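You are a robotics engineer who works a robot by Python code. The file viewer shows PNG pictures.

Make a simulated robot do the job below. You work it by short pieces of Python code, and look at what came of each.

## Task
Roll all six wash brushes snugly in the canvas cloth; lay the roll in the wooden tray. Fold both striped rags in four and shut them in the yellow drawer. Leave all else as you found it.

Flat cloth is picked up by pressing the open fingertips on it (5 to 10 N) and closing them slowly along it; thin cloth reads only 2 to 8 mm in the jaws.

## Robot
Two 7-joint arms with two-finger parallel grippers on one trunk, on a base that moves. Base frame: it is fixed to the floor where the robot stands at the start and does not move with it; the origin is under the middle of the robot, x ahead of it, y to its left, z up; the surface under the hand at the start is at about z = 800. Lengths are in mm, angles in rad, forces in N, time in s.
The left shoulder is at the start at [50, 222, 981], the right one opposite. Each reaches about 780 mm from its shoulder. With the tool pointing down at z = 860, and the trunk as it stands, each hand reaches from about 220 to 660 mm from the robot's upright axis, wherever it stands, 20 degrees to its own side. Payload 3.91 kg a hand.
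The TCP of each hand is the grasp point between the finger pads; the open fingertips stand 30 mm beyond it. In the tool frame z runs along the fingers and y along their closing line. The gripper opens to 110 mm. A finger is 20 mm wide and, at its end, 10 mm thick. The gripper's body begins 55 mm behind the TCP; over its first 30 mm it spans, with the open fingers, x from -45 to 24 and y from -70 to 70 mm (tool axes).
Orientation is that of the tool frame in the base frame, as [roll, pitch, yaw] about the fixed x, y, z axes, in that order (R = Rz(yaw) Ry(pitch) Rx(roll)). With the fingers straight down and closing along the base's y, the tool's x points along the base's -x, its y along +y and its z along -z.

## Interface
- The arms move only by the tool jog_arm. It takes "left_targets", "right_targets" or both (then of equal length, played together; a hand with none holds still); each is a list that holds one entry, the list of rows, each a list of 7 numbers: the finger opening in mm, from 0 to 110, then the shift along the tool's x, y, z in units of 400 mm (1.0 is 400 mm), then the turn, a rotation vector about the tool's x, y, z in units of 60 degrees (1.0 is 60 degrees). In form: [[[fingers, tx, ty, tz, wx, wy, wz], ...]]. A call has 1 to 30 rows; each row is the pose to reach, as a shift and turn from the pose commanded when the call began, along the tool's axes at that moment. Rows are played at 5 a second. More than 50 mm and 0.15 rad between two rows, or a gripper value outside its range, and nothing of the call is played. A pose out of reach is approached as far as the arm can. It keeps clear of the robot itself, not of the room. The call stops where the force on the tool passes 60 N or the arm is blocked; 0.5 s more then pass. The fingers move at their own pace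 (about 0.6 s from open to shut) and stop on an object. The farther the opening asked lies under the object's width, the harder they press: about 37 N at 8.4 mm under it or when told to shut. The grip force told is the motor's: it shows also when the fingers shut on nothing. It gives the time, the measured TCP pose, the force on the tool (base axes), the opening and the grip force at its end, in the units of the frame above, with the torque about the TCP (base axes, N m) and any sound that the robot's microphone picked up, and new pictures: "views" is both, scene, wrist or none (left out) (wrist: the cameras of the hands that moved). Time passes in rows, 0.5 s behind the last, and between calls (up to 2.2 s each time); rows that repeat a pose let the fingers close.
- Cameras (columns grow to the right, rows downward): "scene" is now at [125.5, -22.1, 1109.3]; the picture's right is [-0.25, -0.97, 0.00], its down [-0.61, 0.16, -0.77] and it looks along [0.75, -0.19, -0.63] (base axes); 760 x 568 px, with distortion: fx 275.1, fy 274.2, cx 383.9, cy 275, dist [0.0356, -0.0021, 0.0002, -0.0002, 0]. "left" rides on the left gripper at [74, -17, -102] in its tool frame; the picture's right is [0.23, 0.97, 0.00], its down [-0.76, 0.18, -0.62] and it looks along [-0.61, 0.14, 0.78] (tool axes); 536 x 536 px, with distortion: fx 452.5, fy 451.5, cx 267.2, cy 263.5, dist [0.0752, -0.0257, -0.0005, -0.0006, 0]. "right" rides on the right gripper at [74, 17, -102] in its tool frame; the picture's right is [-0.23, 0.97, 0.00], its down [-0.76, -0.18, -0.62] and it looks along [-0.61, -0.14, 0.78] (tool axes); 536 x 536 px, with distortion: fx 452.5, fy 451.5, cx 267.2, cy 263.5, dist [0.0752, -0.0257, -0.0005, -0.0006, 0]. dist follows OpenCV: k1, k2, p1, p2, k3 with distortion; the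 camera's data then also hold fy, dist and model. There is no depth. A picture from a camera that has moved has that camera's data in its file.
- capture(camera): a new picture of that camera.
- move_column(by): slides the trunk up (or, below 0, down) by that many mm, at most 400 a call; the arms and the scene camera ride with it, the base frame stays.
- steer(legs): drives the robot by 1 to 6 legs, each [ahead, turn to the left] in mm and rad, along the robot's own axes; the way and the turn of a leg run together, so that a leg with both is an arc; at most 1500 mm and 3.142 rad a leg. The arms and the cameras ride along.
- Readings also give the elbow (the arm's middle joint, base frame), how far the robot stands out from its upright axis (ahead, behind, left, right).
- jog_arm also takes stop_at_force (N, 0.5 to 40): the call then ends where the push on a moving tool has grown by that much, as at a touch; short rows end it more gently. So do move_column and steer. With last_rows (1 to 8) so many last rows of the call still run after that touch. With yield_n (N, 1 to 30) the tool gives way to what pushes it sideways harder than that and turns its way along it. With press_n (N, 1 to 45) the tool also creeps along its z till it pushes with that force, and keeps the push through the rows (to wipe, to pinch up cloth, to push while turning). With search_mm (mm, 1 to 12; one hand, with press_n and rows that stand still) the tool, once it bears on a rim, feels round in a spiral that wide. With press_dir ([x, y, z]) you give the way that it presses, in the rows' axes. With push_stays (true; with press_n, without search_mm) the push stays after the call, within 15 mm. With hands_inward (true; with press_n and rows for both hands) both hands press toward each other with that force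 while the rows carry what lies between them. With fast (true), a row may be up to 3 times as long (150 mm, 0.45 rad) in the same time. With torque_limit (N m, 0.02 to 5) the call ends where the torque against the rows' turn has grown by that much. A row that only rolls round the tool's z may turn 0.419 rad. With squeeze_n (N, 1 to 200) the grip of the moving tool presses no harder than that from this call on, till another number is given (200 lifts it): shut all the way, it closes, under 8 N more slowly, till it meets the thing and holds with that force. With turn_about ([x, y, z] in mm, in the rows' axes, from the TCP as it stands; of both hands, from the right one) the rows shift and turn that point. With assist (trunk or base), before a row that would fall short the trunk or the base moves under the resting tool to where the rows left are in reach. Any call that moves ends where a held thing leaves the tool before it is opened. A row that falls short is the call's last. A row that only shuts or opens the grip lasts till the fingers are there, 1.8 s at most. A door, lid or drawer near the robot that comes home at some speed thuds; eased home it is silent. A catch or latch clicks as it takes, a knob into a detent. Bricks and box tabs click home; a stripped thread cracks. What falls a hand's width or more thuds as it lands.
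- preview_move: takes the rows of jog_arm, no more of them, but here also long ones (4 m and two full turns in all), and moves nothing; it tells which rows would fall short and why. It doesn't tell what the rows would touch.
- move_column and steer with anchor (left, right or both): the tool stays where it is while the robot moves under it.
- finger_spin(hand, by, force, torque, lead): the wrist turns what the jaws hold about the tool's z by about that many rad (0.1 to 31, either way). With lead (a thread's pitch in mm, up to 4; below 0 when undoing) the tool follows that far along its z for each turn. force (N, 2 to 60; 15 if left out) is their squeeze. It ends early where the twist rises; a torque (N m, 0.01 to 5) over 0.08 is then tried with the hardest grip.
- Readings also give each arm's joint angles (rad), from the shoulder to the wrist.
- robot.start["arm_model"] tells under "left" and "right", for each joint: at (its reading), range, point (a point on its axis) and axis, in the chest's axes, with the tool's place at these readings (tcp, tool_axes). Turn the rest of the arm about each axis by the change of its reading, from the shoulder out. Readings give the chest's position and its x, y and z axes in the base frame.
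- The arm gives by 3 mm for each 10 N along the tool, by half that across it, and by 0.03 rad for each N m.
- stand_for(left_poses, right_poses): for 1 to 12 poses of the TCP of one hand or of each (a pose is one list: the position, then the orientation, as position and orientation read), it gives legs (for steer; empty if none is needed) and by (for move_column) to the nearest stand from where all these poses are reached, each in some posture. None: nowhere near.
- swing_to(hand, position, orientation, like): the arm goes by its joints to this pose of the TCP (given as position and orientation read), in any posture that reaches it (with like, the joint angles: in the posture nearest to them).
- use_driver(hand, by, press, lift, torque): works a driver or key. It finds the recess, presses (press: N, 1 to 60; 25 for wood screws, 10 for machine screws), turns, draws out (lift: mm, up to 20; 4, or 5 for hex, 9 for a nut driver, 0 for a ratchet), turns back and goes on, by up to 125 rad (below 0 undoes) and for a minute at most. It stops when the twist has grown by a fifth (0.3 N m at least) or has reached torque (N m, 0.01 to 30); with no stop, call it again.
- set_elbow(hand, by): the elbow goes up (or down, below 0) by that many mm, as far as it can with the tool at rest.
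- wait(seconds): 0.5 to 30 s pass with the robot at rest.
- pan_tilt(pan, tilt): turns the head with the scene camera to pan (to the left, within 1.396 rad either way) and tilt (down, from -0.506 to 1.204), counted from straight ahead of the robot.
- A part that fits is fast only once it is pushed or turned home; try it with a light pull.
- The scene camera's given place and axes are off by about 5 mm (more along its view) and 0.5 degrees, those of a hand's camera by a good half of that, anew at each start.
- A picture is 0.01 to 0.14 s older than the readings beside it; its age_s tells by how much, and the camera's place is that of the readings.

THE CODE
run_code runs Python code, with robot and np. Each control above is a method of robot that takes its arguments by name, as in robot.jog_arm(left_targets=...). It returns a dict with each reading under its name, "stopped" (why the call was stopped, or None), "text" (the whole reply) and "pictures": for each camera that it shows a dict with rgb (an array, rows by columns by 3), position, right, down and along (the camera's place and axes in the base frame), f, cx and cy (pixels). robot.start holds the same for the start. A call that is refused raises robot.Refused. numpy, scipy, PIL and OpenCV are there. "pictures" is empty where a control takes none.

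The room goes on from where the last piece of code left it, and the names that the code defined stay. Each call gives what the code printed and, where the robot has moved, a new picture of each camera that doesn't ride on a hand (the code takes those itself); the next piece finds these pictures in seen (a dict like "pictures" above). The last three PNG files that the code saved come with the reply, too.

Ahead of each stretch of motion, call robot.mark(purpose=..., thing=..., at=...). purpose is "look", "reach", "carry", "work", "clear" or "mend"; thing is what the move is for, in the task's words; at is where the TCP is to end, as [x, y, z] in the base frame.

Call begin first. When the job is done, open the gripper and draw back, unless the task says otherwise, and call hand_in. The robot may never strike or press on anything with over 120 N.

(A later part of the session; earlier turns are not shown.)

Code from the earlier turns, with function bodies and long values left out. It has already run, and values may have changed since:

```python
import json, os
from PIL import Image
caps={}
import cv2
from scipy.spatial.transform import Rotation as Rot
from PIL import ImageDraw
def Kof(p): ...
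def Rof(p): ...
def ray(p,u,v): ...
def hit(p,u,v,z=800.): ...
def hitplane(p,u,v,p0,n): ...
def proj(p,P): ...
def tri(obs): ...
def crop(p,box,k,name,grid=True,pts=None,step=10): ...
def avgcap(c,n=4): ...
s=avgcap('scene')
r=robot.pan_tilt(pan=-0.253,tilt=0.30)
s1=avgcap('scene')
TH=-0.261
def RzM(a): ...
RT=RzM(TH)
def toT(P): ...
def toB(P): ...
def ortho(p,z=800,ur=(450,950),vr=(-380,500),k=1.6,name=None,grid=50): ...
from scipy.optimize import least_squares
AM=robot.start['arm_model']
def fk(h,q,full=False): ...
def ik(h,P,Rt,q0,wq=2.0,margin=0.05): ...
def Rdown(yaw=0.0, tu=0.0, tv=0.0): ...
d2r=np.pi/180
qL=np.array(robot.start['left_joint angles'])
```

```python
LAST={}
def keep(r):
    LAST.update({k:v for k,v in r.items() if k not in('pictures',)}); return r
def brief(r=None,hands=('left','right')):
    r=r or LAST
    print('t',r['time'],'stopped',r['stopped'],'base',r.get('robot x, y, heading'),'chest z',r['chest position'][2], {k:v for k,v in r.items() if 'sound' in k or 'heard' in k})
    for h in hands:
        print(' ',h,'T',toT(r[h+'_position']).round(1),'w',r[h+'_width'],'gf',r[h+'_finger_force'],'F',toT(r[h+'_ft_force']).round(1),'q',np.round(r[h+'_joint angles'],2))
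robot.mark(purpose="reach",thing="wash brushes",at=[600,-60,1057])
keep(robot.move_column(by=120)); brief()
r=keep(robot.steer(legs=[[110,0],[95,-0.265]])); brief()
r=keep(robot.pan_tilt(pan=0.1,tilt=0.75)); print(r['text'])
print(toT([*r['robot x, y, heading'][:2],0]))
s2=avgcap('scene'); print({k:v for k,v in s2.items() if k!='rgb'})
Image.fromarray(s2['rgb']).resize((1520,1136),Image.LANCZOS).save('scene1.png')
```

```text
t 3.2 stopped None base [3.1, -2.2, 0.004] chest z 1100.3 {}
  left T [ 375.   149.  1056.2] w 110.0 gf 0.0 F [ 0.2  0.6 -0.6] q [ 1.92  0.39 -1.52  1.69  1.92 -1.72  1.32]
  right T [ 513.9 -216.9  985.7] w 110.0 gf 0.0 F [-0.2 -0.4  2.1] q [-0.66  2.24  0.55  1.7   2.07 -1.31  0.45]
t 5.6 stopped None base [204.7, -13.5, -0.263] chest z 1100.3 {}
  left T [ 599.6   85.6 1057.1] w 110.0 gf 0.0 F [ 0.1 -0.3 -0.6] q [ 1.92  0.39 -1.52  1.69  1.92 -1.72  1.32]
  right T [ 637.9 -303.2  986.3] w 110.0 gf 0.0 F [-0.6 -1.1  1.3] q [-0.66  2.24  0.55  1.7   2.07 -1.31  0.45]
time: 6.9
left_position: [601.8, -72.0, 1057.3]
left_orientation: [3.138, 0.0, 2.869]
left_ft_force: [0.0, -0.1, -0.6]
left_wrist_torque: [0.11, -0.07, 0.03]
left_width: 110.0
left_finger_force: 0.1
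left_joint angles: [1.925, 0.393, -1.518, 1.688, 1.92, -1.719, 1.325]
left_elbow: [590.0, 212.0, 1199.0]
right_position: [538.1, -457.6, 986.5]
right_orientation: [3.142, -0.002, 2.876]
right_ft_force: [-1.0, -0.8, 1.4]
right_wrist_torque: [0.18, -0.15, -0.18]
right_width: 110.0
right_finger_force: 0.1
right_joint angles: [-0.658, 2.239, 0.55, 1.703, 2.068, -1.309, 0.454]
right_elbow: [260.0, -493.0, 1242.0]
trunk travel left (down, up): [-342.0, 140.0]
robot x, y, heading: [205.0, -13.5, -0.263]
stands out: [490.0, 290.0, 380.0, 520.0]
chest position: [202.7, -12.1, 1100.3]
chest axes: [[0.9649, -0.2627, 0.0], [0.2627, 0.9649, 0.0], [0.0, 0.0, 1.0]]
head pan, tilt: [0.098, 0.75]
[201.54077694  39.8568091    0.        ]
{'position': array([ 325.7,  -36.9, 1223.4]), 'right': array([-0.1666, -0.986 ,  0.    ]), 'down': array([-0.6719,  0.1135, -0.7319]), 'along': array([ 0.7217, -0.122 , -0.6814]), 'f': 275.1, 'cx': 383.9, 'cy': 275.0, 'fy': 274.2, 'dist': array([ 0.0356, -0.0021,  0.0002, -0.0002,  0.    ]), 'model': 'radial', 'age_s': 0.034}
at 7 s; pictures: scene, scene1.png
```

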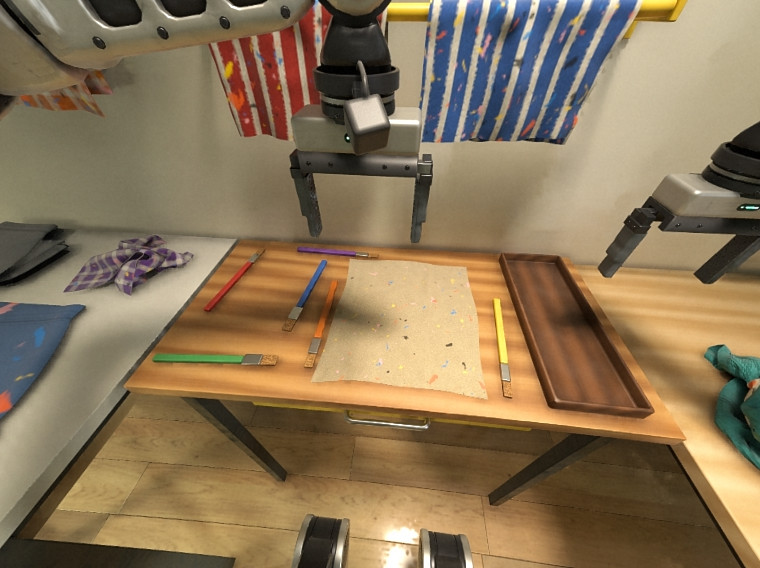

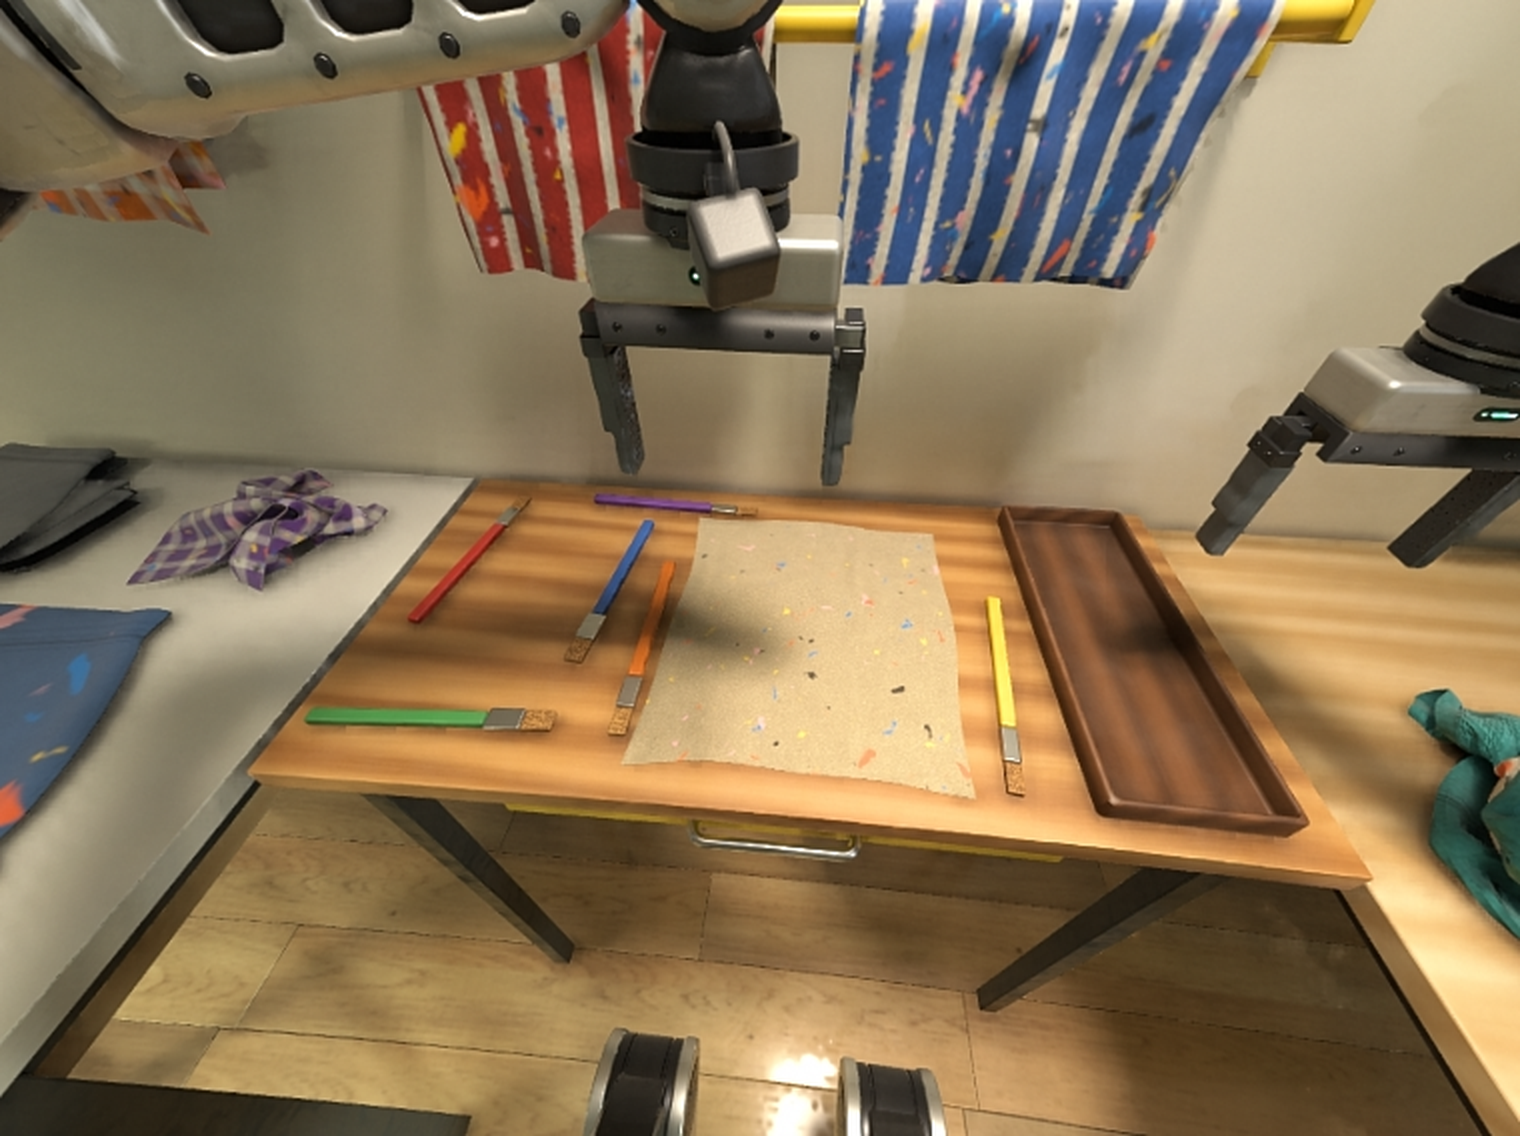

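```python
l2=avgcap('left'); r2=avgcap('right')
def T2(a,b): 
    X,e=tri([(s,*a),(s2,*b)]); return toT(X).round(1),np.round(e,1)
print('tabFL',T2((115.5,278),(124,386)))
print('tabFR',T2((592.5,280.5),(686,439)))
print('cFL',T2((290,268.5),(311,382)))
print('cFR',T2((441,269),(487,399)))
print('cBL',T2((322.3,196.5),(349.5,258.5)))
print('cBR',T2((426,198),(466.5,267)))
print('spot',T2((409.7,242),(448.7,344.5)))
print('spot',T2((372.7,240),(405.7,337.5)))
print('trayFR top',T2((567.5,259.5),(654,411)))
print('trayBL top',T2((454.5,185.5),(500,253)))
def T3(a,b): 
    X,e=tri([(s1,*a),(s2,*b)]); return toT(X).round(1),np.round(e,1)
print('blueBL',T3((370.5,218.5),(421,141)))
print('blueBR',T3((469,219.5),(565,144.5)))
print('yellow spot red',T3((251,179),(228.5,69.5)))
print('orange spot blue',T3((442,208),(528,127.5)))
print('bracket',T3((501,156),(679,21)))
ortho(s2,name='o.png')
Image.fromarray(np.hstack([np.rot90(l2['rgb'],2),np.rot90(r2['rgb'],2)])).resize((1608,804)).save('a.png')
```

```text
tabFL (array([486.7, 460.3, 806.4]), array([1., 1.]))
tabFR (array([ 492.9, -340.5,  801.2]), array([0.1, 0.1]))
cFL (array([514.6, 180.9, 807. ]), array([0.7, 0.7]))
cFR (array([513.6, -87.1, 808.3]), array([0.1, 0.1]))
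cBL (array([810. , 175.4, 814.6]), array([0.9, 0.9]))
cBR (array([806.1, -92.6, 813.5]), array([0.4, 0.4]))
spot (array([601. , -37.8, 809.5]), array([0.5, 0.5]))
spot (array([608.1,  37. , 809.5]), array([0.8, 0.8]))
trayFR top (array([ 511.6, -295.8,  831.5]), array([0.3, 0.3]))
trayBL top (array([ 839.7, -167.9,  832.9]), array([0.5, 0.5]))
blueBL (array([ 763. ,   40.3, 1086.8]), array([6.4, 6.4]))
blueBR (array([ 794.6, -183.1, 1078.6]), array([0., 0.]))
yellow spot red (array([ 781.9,  307.9, 1166.2]), array([1.2, 1.2]))
orange spot blue (array([ 775.5, -114.7, 1106.3]), array([0., 0.]))
bracket (array([ 766. , -228. , 1211.4]), array([0.3, 0.3]))
at 7 s; pictures: o.png, a.png
```

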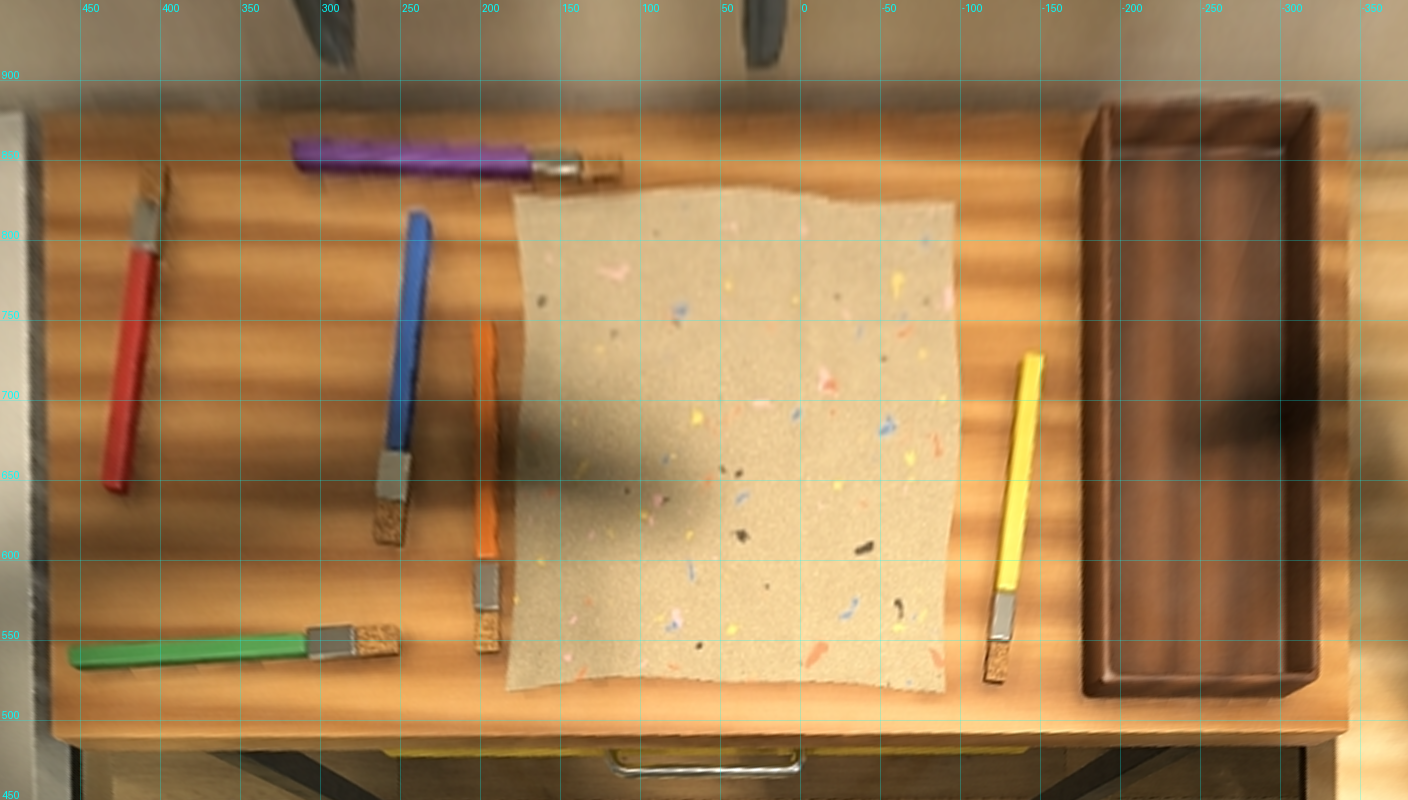

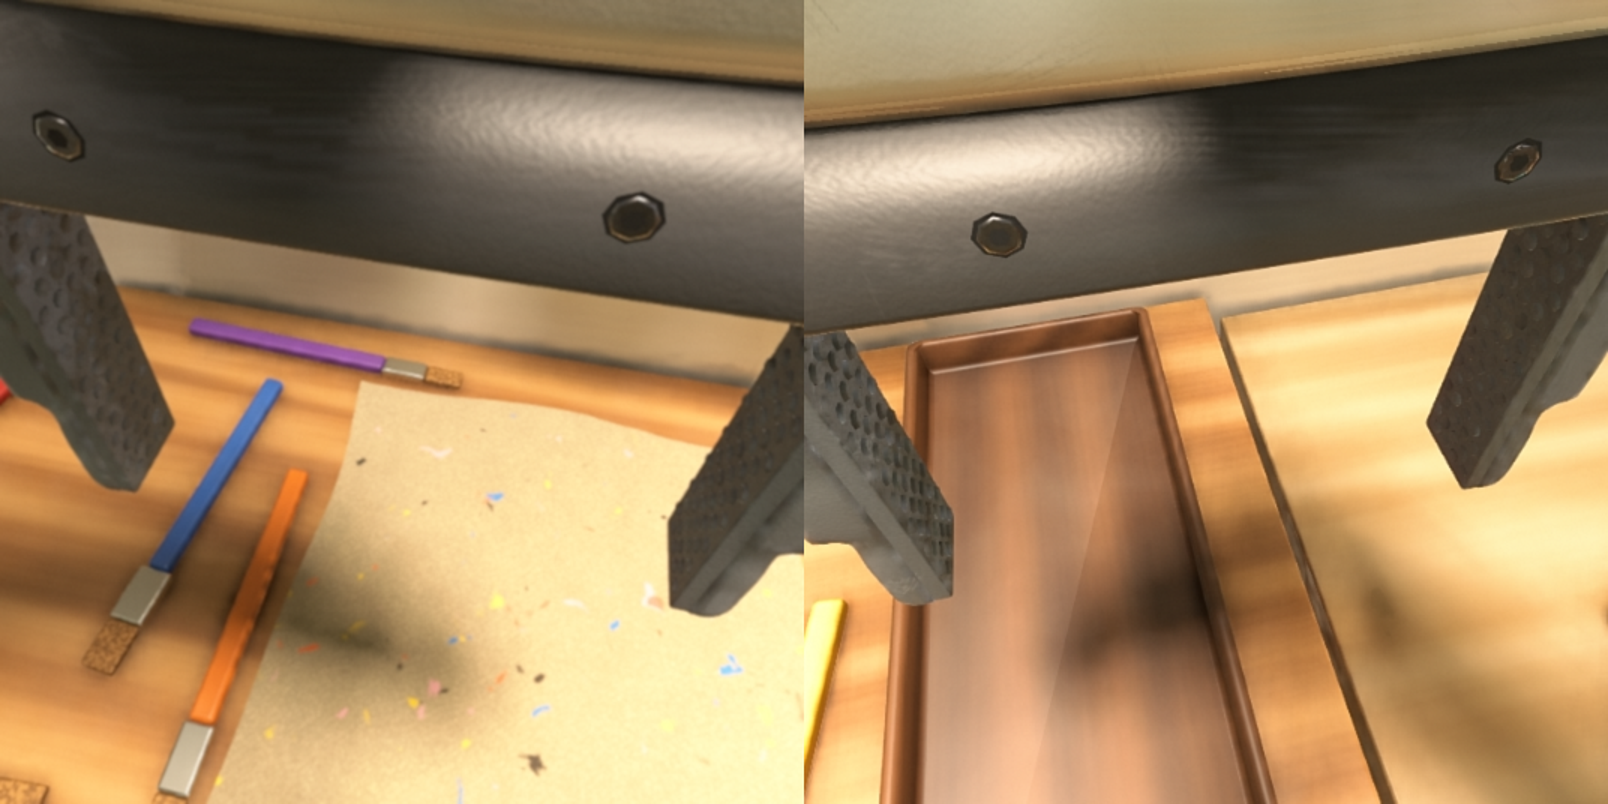

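```python
def pose(h,r=None):
    r=r or LAST
    return np.array(r[h+'_position']),Rot.from_euler('xyz',r[h+'_orientation']).as_matrix()
def tips(h,r=None):
    r=r or LAST; P,R=pose(h,r); w=r[h+'_width']/2
    return np.array([P+R@np.array([sx*10,sy*w,30]) for sy in(-1,1) for sx in(-1,1)])
ptsL=proj(s2,tips('left')); ptsR=proj(s2,tips('right'))
print(ptsL.round(1),ptsR.round(1))
crop(s2,(280,200,440,260),9,'a.png',pts=ptsL); crop(s2,(580,230,740,300),9,'b.png',pts=ptsR)
a=proj(l2,tips('left'));b=proj(r2,tips('right')); print(a.round(1),b.round(1))
crop(l2,(0,80,536,320),3,'c1.png',pts=a,step=20);crop(r2,(0,80,536,320),3,'c2.png',pts=b,step=20)
Image.fromarray(np.vstack([np.array(Image.open('c1.png')),np.array(Image.open('c2.png'))])).save('c.png')
os.remove('c1.png');os.remove('c2.png')
```

```text
[[419.7 235.7]
 [419.5 245.4]
 [332.4 230.2]
 [328.4 239.4]] [[703.4 276.4]
 [715.2 286.8]
 [614.2 271.2]
 [621.9 280.9]]
[[ 94.8 183.2]
 [ 94.  124.4]
 [409.3 245.5]
 [435.  198.3]] [[125.5 246.6]
 [100.  199.6]
 [439.2 185.1]
 [440.  126.7]]
at 7 s; pictures: a.png, b.png, c.png
```

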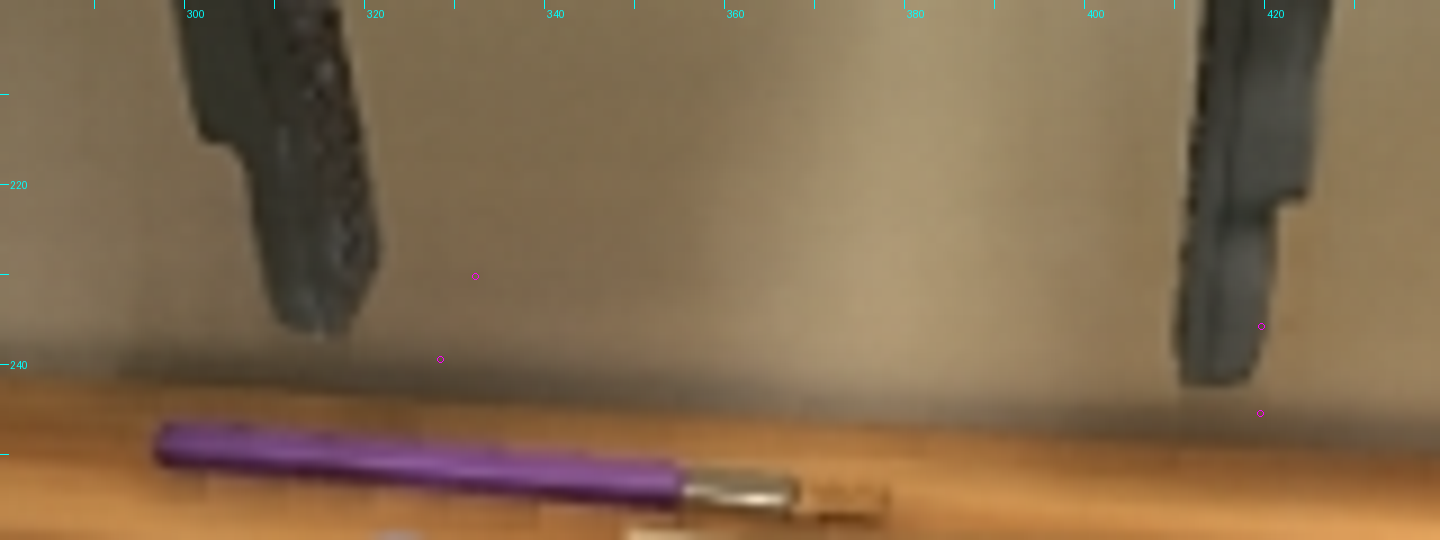

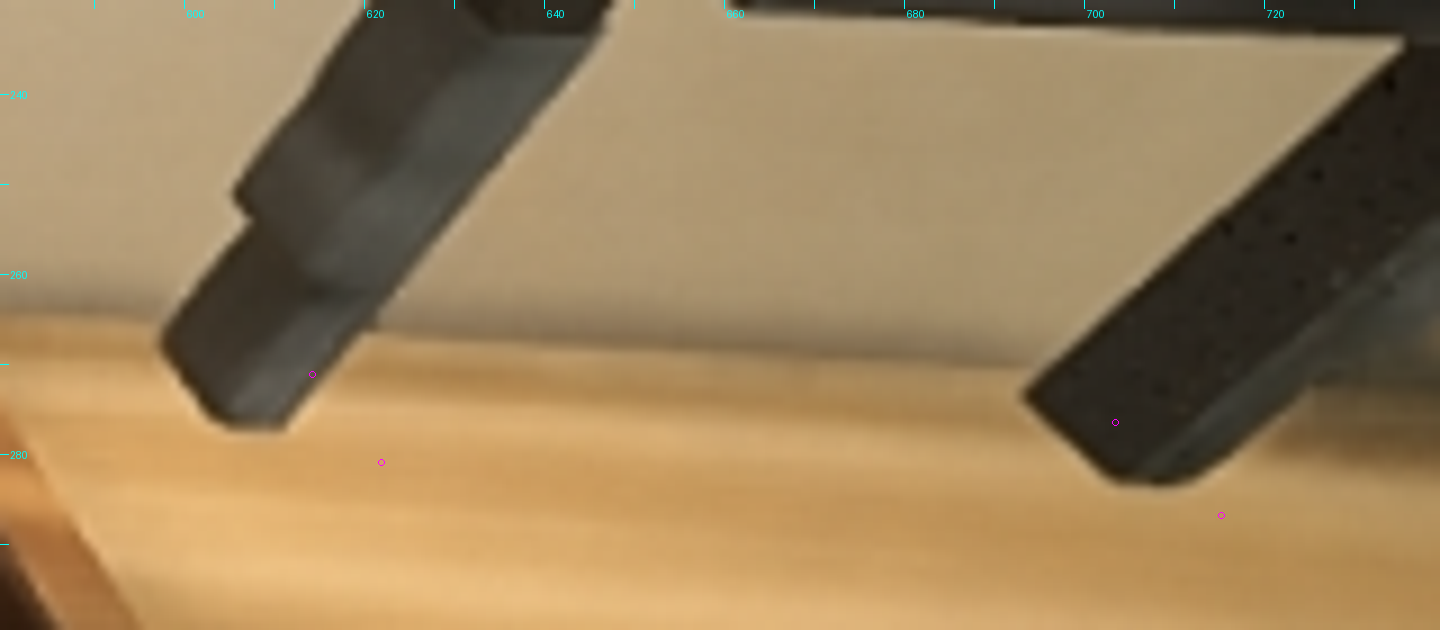

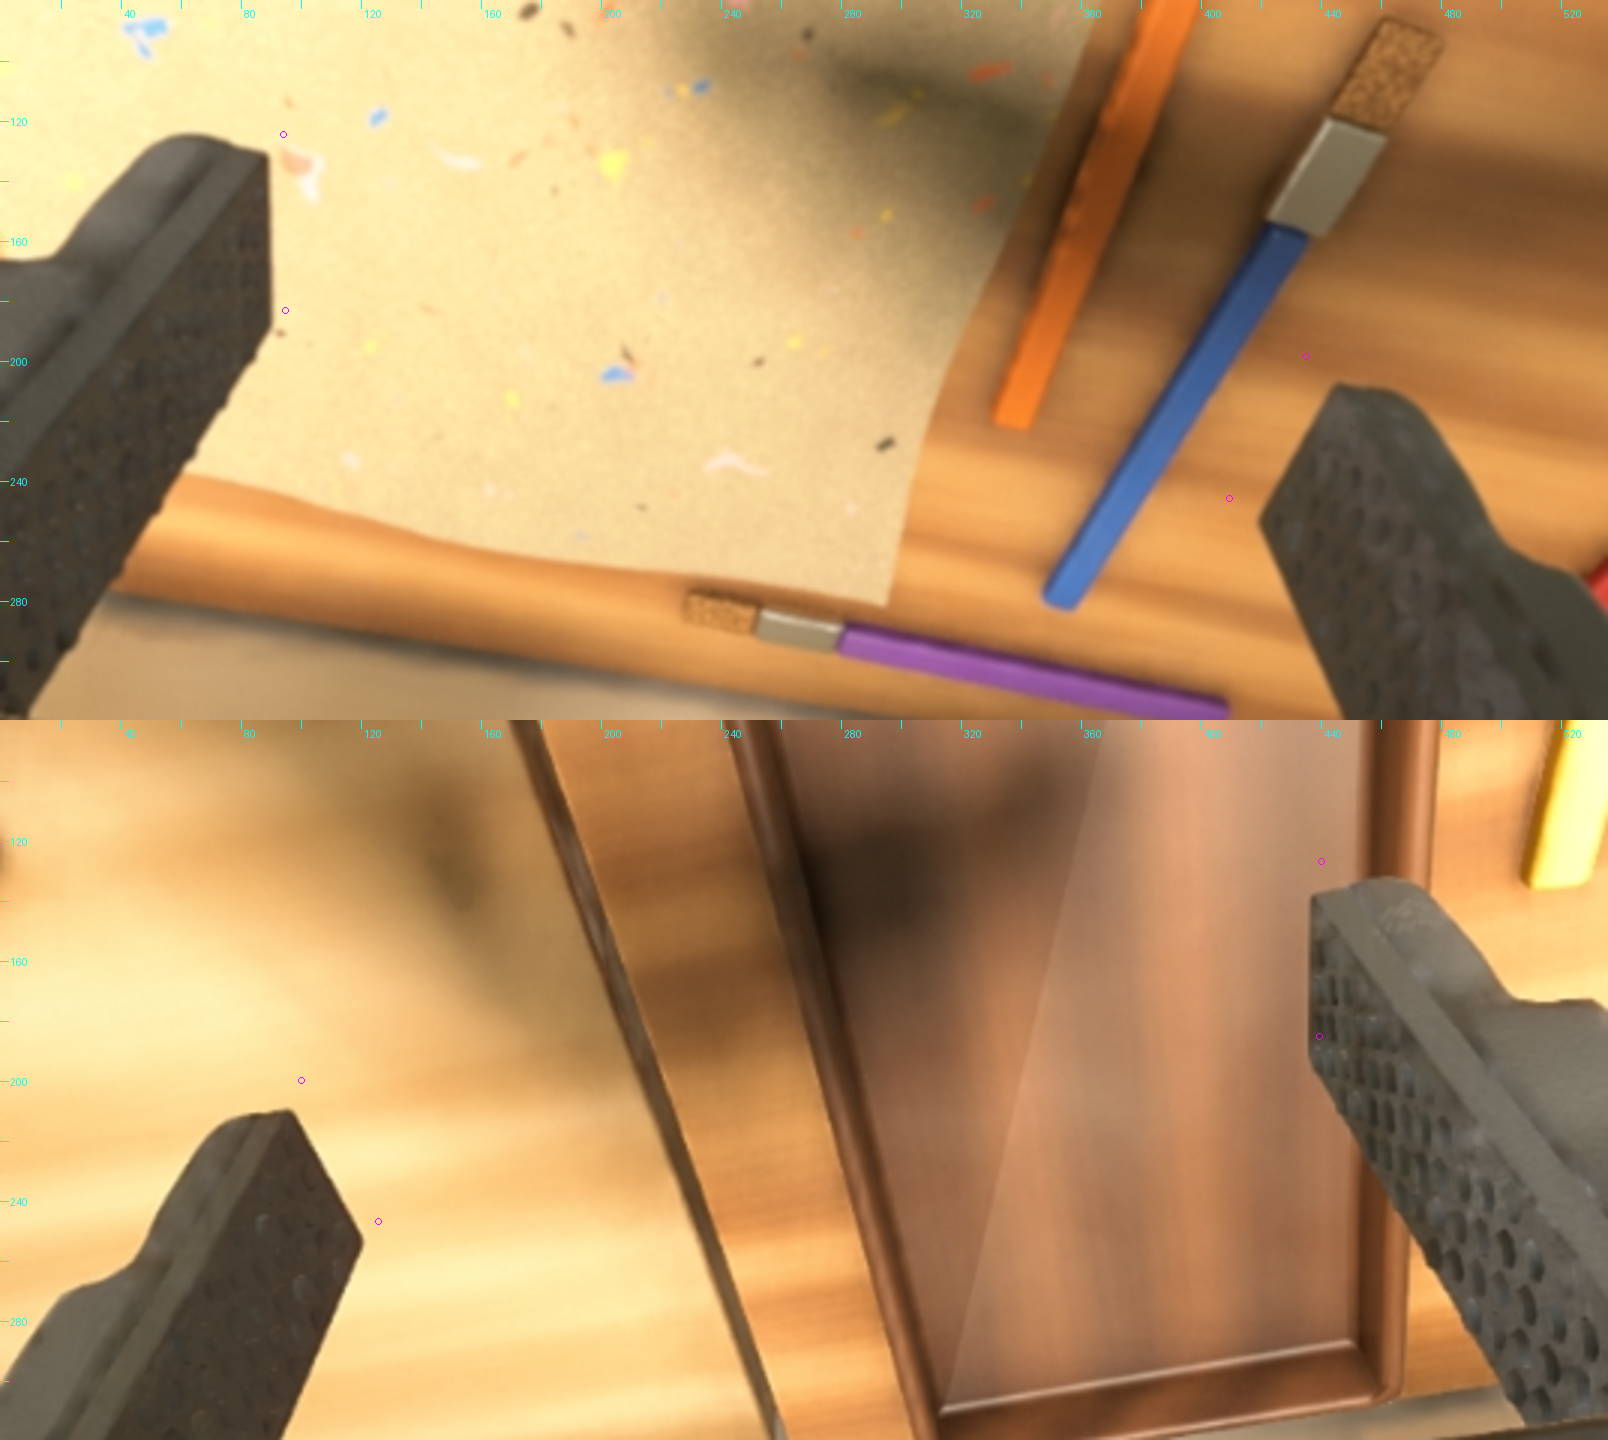

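```python
l0,r0=caps['left'],caps['right']
for p,n in((s,'scene'),(s1,'scene'),(s2,'scene'),(l0,'left'),(l2,'left'),(r0,'right'),(r2,'right')): p['cam']=n
S0=dict(robot.start); S2=dict(LAST)
CAL={'scene':np.zeros(6),'left':np.zeros(6),'right':np.zeros(6)}
def corr(p,c=None):
    c=CAL[p['cam']] if c is None else c
    R=Rof(p); U,_,Vt=np.linalg.svd(R); R=U@Vt
    q=dict(p); q['position']=p['position']+R@c[:3]; R2=R@Rot.from_rotvec(c[3:]).as_matrix()
    q['right'],q['down'],q['along']=R2.T; q['raw']=p; return q
known=[]
tl,tr=tips('left',S2),tips('right',S2); tl0,tr0=tips('left',S0),tips('right',S0)
for p,P,uv in [(s2,tl[1],(410.5,241.8)),(s2,tl[2],(321.5,227.5)),(s2,tl[3],(317.5,236)),(s2,tr[0],(692.8,273.3)),(s2,tr[1],(704,283)),(s2,tr[3],(610.7,277)),
  (s,tl0[2],(203,274)),(s,tl0[3],(199.5,284)),(s,tl0[1],(305.5,267.5)),(s,tr0[0],(537,245.5)),(s,tr0[1],(543.5,251)),(s,tr0[3],(485.5,260.5)),
  (l2,tl[0],(90,188)),(l2,tl[1],(88.5,130.5)),(l2,tl[2],(419,253)),(l2,tl[3],(445,207)),
  (r2,tr[0],(120.3,253.5)),(r2,tr[1],(96,209.3)),(r2,tr[2],(435.7,194.5)),(r2,tr[3],(436,138))]: known.append((p,P,np.array(uv)))
def blob(p,u,v,rad=4):
    im=p['rgb'].astype(float); u0,v0=int(round(u)),int(round(v))
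    w=im[v0-rad:v0+rad+1,u0-rad:u0+rad+1]; bg=np.median(im[v0-rad-3:v0+rad+4,u0-rad-3:u0+rad+4].reshape(-1,3),0)
    d=np.linalg.norm(w-bg,axis=2); d=np.clip(d-0.35*d.max(),0,None)
    yy,xx=np.mgrid[-rad:rad+1,-rad:rad+1]; return np.array([u0+(d*xx).sum()/d.sum(),v0+(d*yy).sum()/d.sum()])
# spots given in the ortho map of s2 (u,v)
spots=[(762,162),(756,75),(689,65),(654,39),(615,37),(608,-40),(684,-54),(691,2),(639,36),(546,63),(570,-61),(541,-10),(726,-52),(772,45)]
feat=[]
ortho(l2,800,(480,880),(-150,250),2,'a.png'); ortho(s,800,(480,880),(-150,250),2,'b.png');ortho(s2,800,(480,880),(-150,250),2,'c.png')
Image.fromarray(np.hstack([np.array(Image.open(n)) for n in('a.png','c.png')])).save('a.png'); os.remove('b.png');os.remove('c.png')
```

```text
at 7 s; pictures: a.png
```

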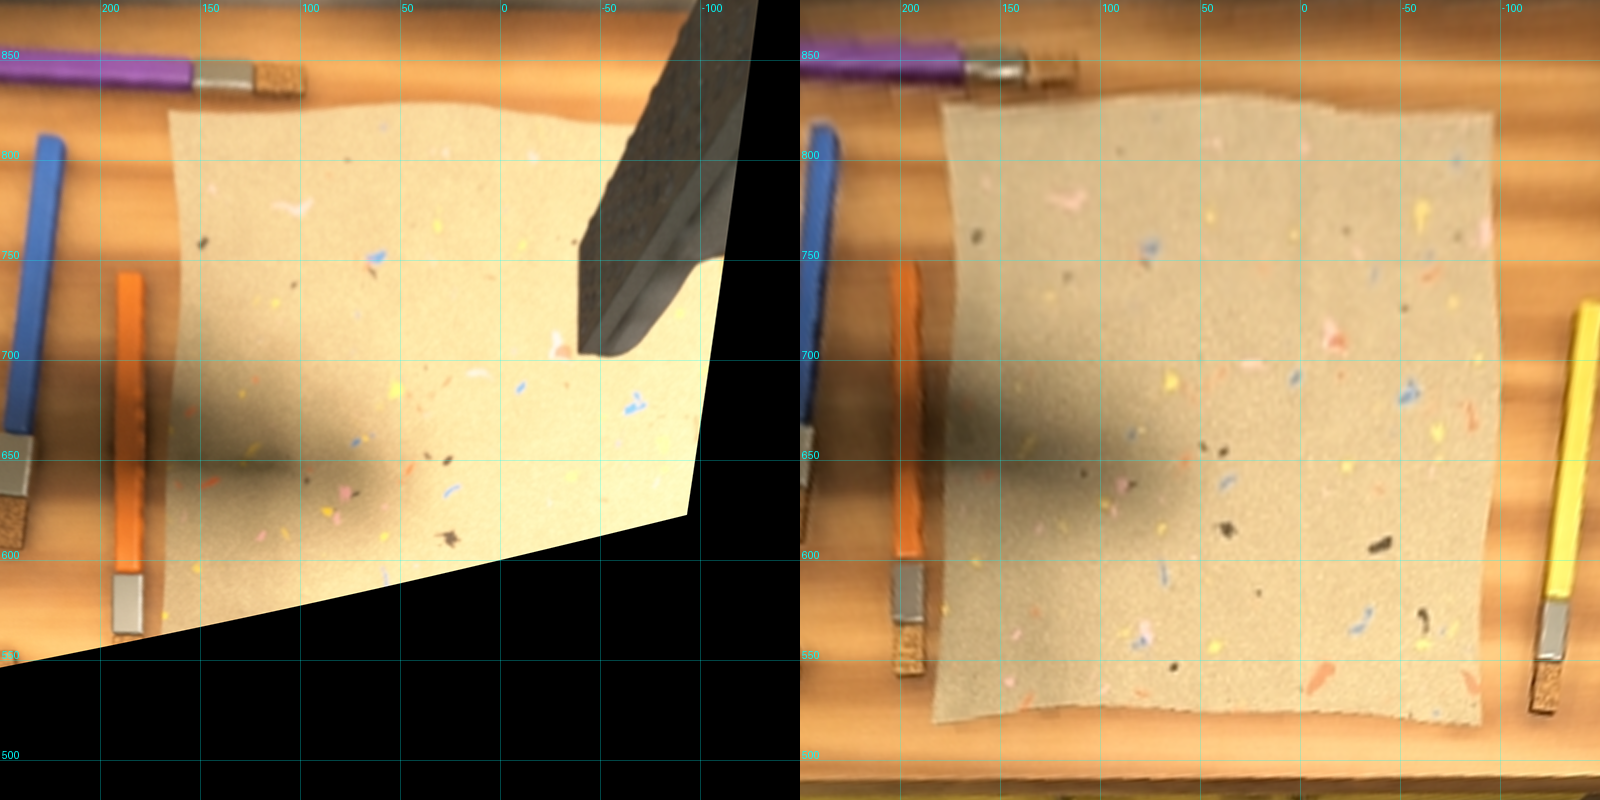

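```python
def pix(p,u,v,z=800): return proj(p,toB([u,v,z]))[0]
feat=[]
for (u,v) in spots:
    ob=[(s2,blob(s2,*pix(s2,u,v),3))]
    q=pix(l2,u-4.5,v-12.5)
    if 10<q[0]<520 and 10<q[1]<520 and (u,v) not in[(726,-52)]: ob.append((l2,blob(l2,*q,7)))
    q=pix(s,u+4+(u-520)*0.015,v+1)
    if v<100: ob.append((s,blob(s,*q,2)))
    if len(ob)>1: feat.append((ob,True))
feat.append(([(s,np.array((290,268.5))),(s2,np.array((311,382.))),(l0,np.array((200.5,286.8)))],True))
feat.append(([(s,np.array((322.3,196.5))),(s2,np.array((349.5,258.5))),(l2,np.array((295,281.3)))],True))
feat.append(([(s,np.array((441,269.))),(s2,np.array((487,399.)))],True))
feat.append(([(s,np.array((426,198.))),(s2,np.array((466.5,267.)))],True))
# tray inner floor corners, yellow handle end
feat.append(([(s2,pix(s2,858,-194)),(r2,np.array((450,286.3))),(s,np.array((460.8,192.8)))],False))
feat.append(([(s2,pix(s2,857,-302)),(r2,np.array((313,310.)))],False))
def solveBA(feat,known,verbose=True):
    X0=np.array([tri([(p,*uv) for p,uv in ob])[0] for ob,_ in feat])
    def un(x): return {'scene':x[0:6],'left':x[6:12],'right':x[12:18]},x[18],x[19],x[20:].reshape(-1,3)
    def f(x):
        C,z0,dt,X=un(x); res=[]; cache={}
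        def cp(p):
            if id(p) not in cache: cache[id(p)]=corr(p,C[p['cam']])
            return cache[id(p)]
        for p,P,uv in known: res+=list((proj(cp(p),P+np.array([0,0,dt]))[0]-uv)/(1.0 if p['cam']=='scene' else 2.))
        for (ob,pl),P in zip(feat,X):
            for p,uv in ob: res+=list((proj(cp(p),P)[0]-uv)/(0.6 if p['cam']=='scene' else 1.))
            if pl: res.append((P[2]-z0)/0.7)
        for n,k in(('scene',1),('left',.55),('right',.55)):
            res+=list(C[n][:3]/(np.array([5,5,8])*k))+list(C[n][3:]/(0.009*k))
        res.append(dt/1.5)
        return np.array(res)
    x0=np.r_[np.zeros(18),802,0,X0.ravel()]
    r=least_squares(f,x0,loss='soft_l1',x_scale='jac'); C,z0,dt,X=un(r.x)
    if verbose:
        print({k:(v[:3].round(1),np.degrees(v[3:]).round(2)) for k,v in C.items()},'z0',z0,'dt',dt,'rms',np.sqrt(np.mean(r.fun**2)),'max',np.abs(r.fun).max())
        print(r.fun[:2*len(known)].round(1)); print(toT(X).round(1))
    return C,z0
C,z0=solveBA(feat,known); CAL.update(C)
```

```text
{'scene': (array([9.2, 0.3, 0.6]), array([-0.48,  0.43,  0.11])), 'left': (array([-0.5, -2. ,  4.8]), array([ 0.11, -0.14, -0.2 ])), 'right': (array([ 1.5, -2.3, -0.6]), array([-0.02, -0.05, -0.06]))} z0 800.5234083175521 dt 1.3747048498519765 rms 0.5196399629531792 max 2.336562181014112
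[-0.8  0.1  0.9 -0.8  0.6 -0.1 -0.3 -0.8 -0.2 -0.2  1.4  0.2  0.5 -1.
 -0.4  0.3 -0.4  1.5 -0.4 -0.4  1.1  0.3  0.8  0.7  0.4  0.6  0.6 -1.
 -0.8  0.7 -0.1 -0.5  0.6  0.8 -0.2 -0.4 -0.   0.   0.  -0.5]
[[ 755.6  146.2  800.5]
 [ 748.    60.8  800.4]
 [ 683.7   50.8  800.5]
 [ 649.2   25.3  800.5]
 [ 611.1   23.9  800.5]
 [ 602.7  -52.8  800.5]
 [ 676.1  -66.4  800.6]
 [ 685.2  -10.6  800.5]
 [ 634.4   23.7  800.4]
 [ 542.8   50.6  800.5]
 [ 567.4  -73.9  800.4]
 [ 537.2  -21.8  800.5]
 [ 719.1  -65.1  800.5]
 [ 764.7   30.7  800.6]
 [ 515.1  169.4  800.6]
 [ 820.2  163.3  800.7]
 [ 513.6 -101.3  800.7]
 [ 814.6 -110.   800.6]
 [ 831.2 -198.5  813.4]
 [ 841.6 -309.7  804.9]]
at 7 s; pictures: none, as the robot has not moved
```

```python
def cap(c,n=3):
    p=avgcap(c,n); p['cam']=c; return corr(p)
s2c,l2c,r2c,sc,l0c,r0c,s1c=[corr(p) for p in(s2,l2,r2,s,l0,r0,s1)]
ortho(s2c,806,(470,900),(-180,470),2.4,'a.png'); ortho(l2c,806,(560,900),(50,430),4,'b.png',grid=20)
crop(r0c,(330,180,536,360),6,'c.png')
```

```text
at 7 s; pictures: a.png, b.png, c.png
```

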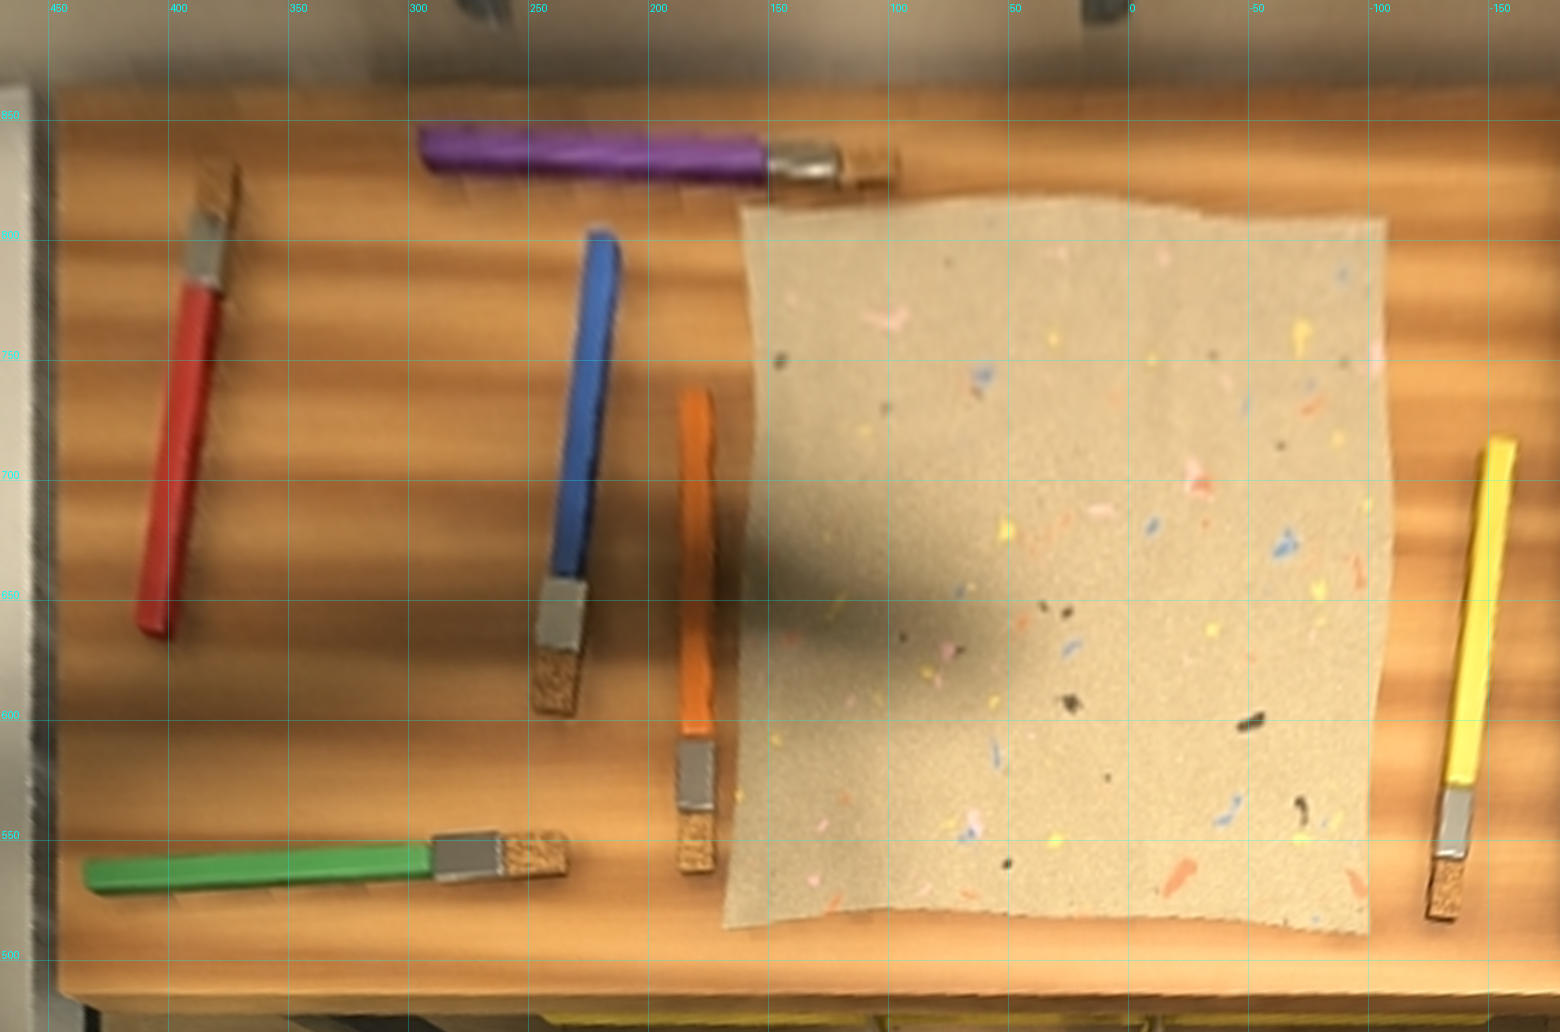

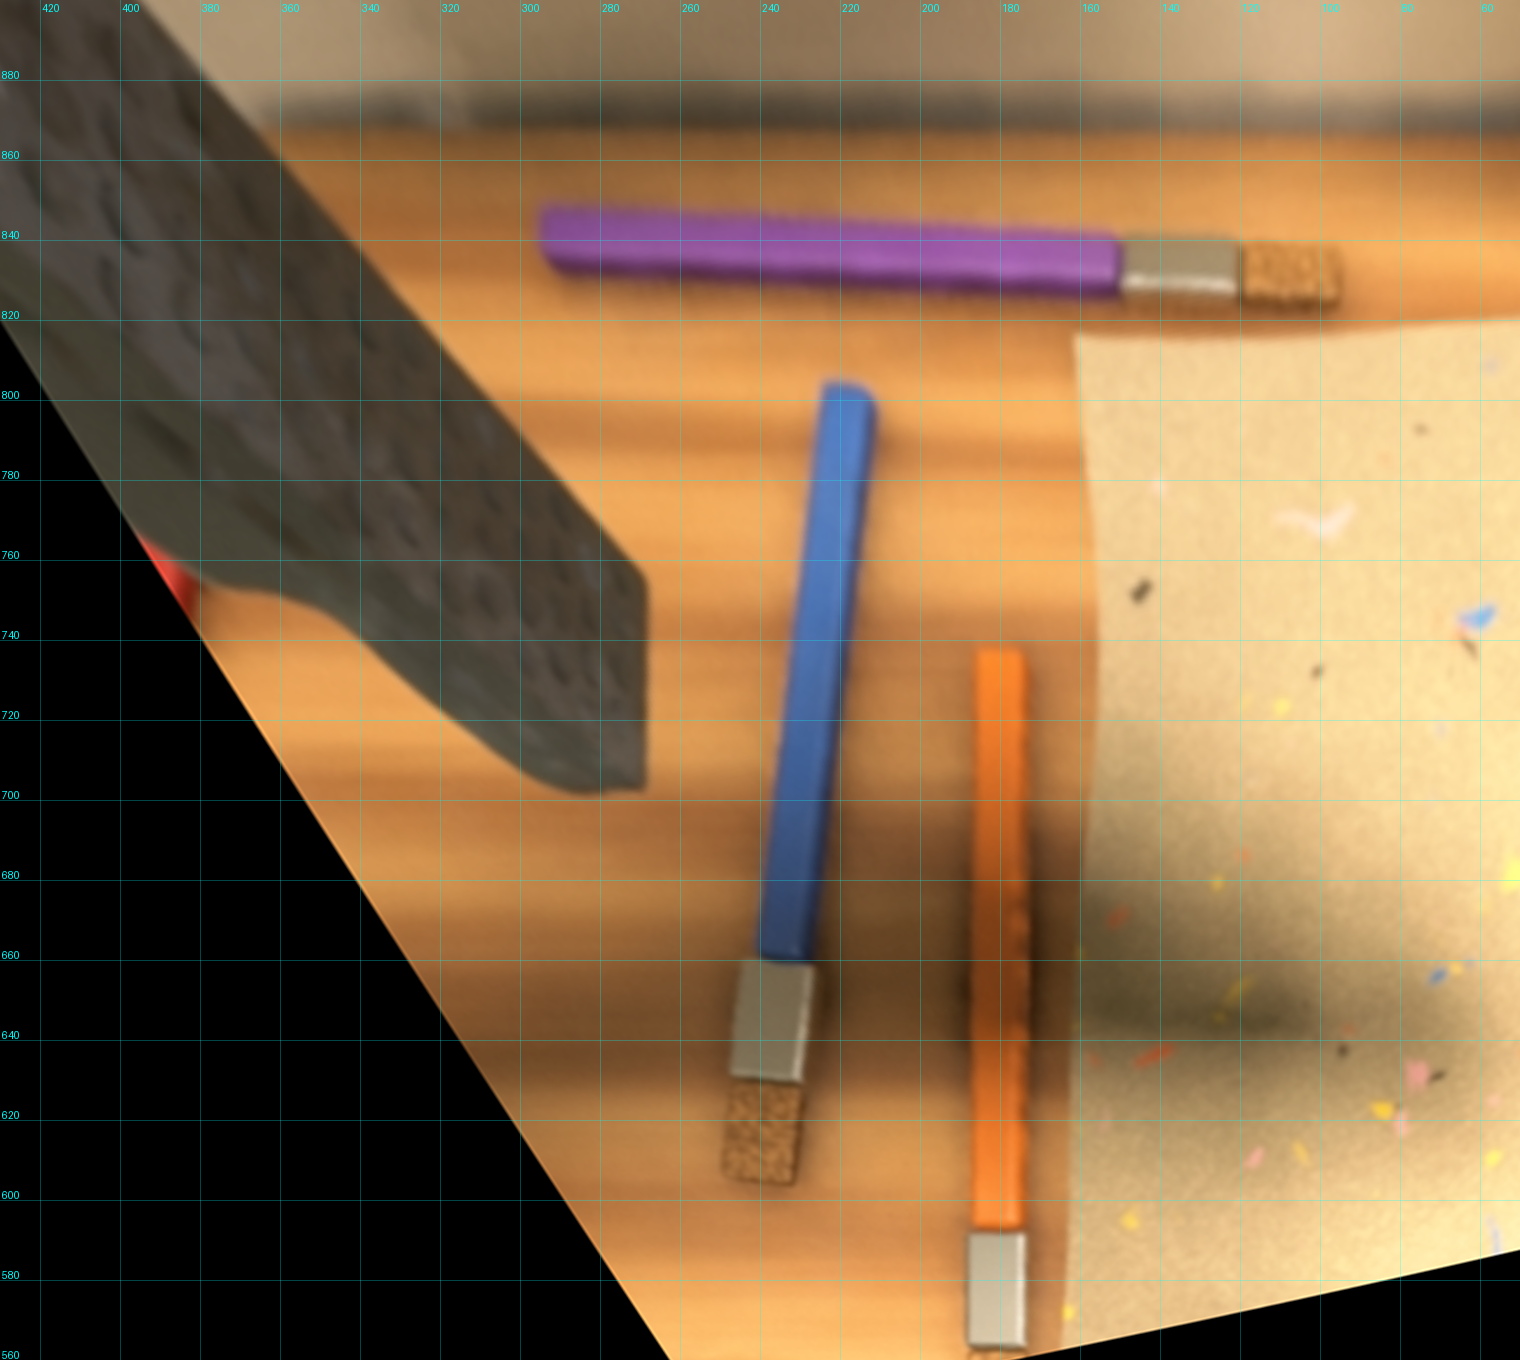

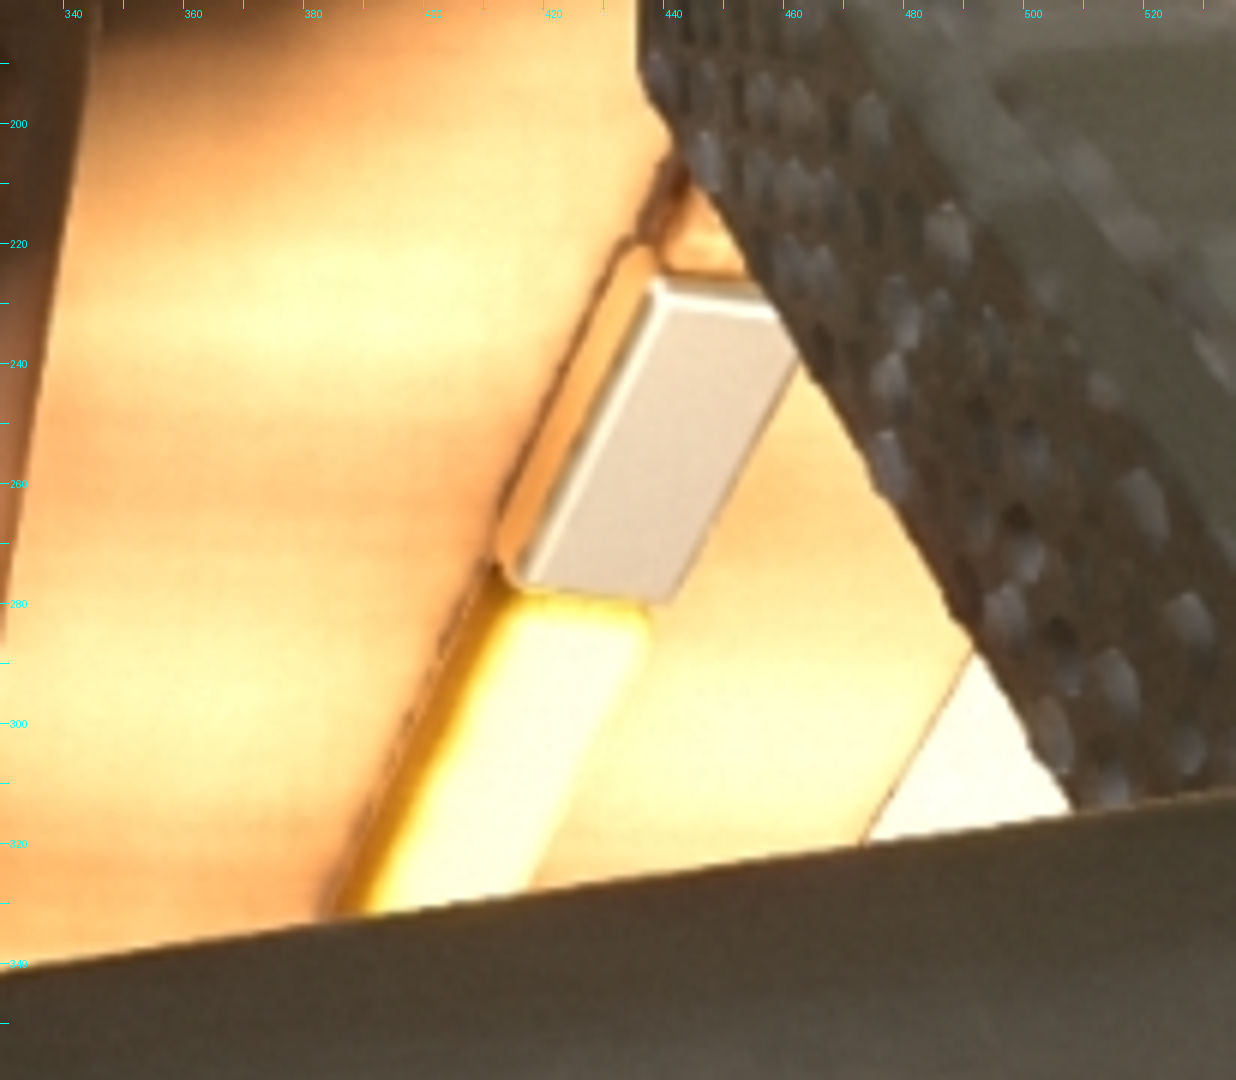

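```python
crop(s2c,(560,0,700,60),10,'a.png'); crop(s1c,(440,130,520,180),14,'b.png')
crop(s2c,(270,60,450,200),7,'c.png',pts=proj(s2c,[pose('left')[0]+pose('left')[1]@np.array([x,y,z]) for x,y,z in [(24,62,-75),(24,-62,-75),(24,60,-55),(24,-60,-55),(24,62,-110),(24,-62,-110)]]))
```

```text
at 7 s; pictures: a.png, b.png, c.png
```

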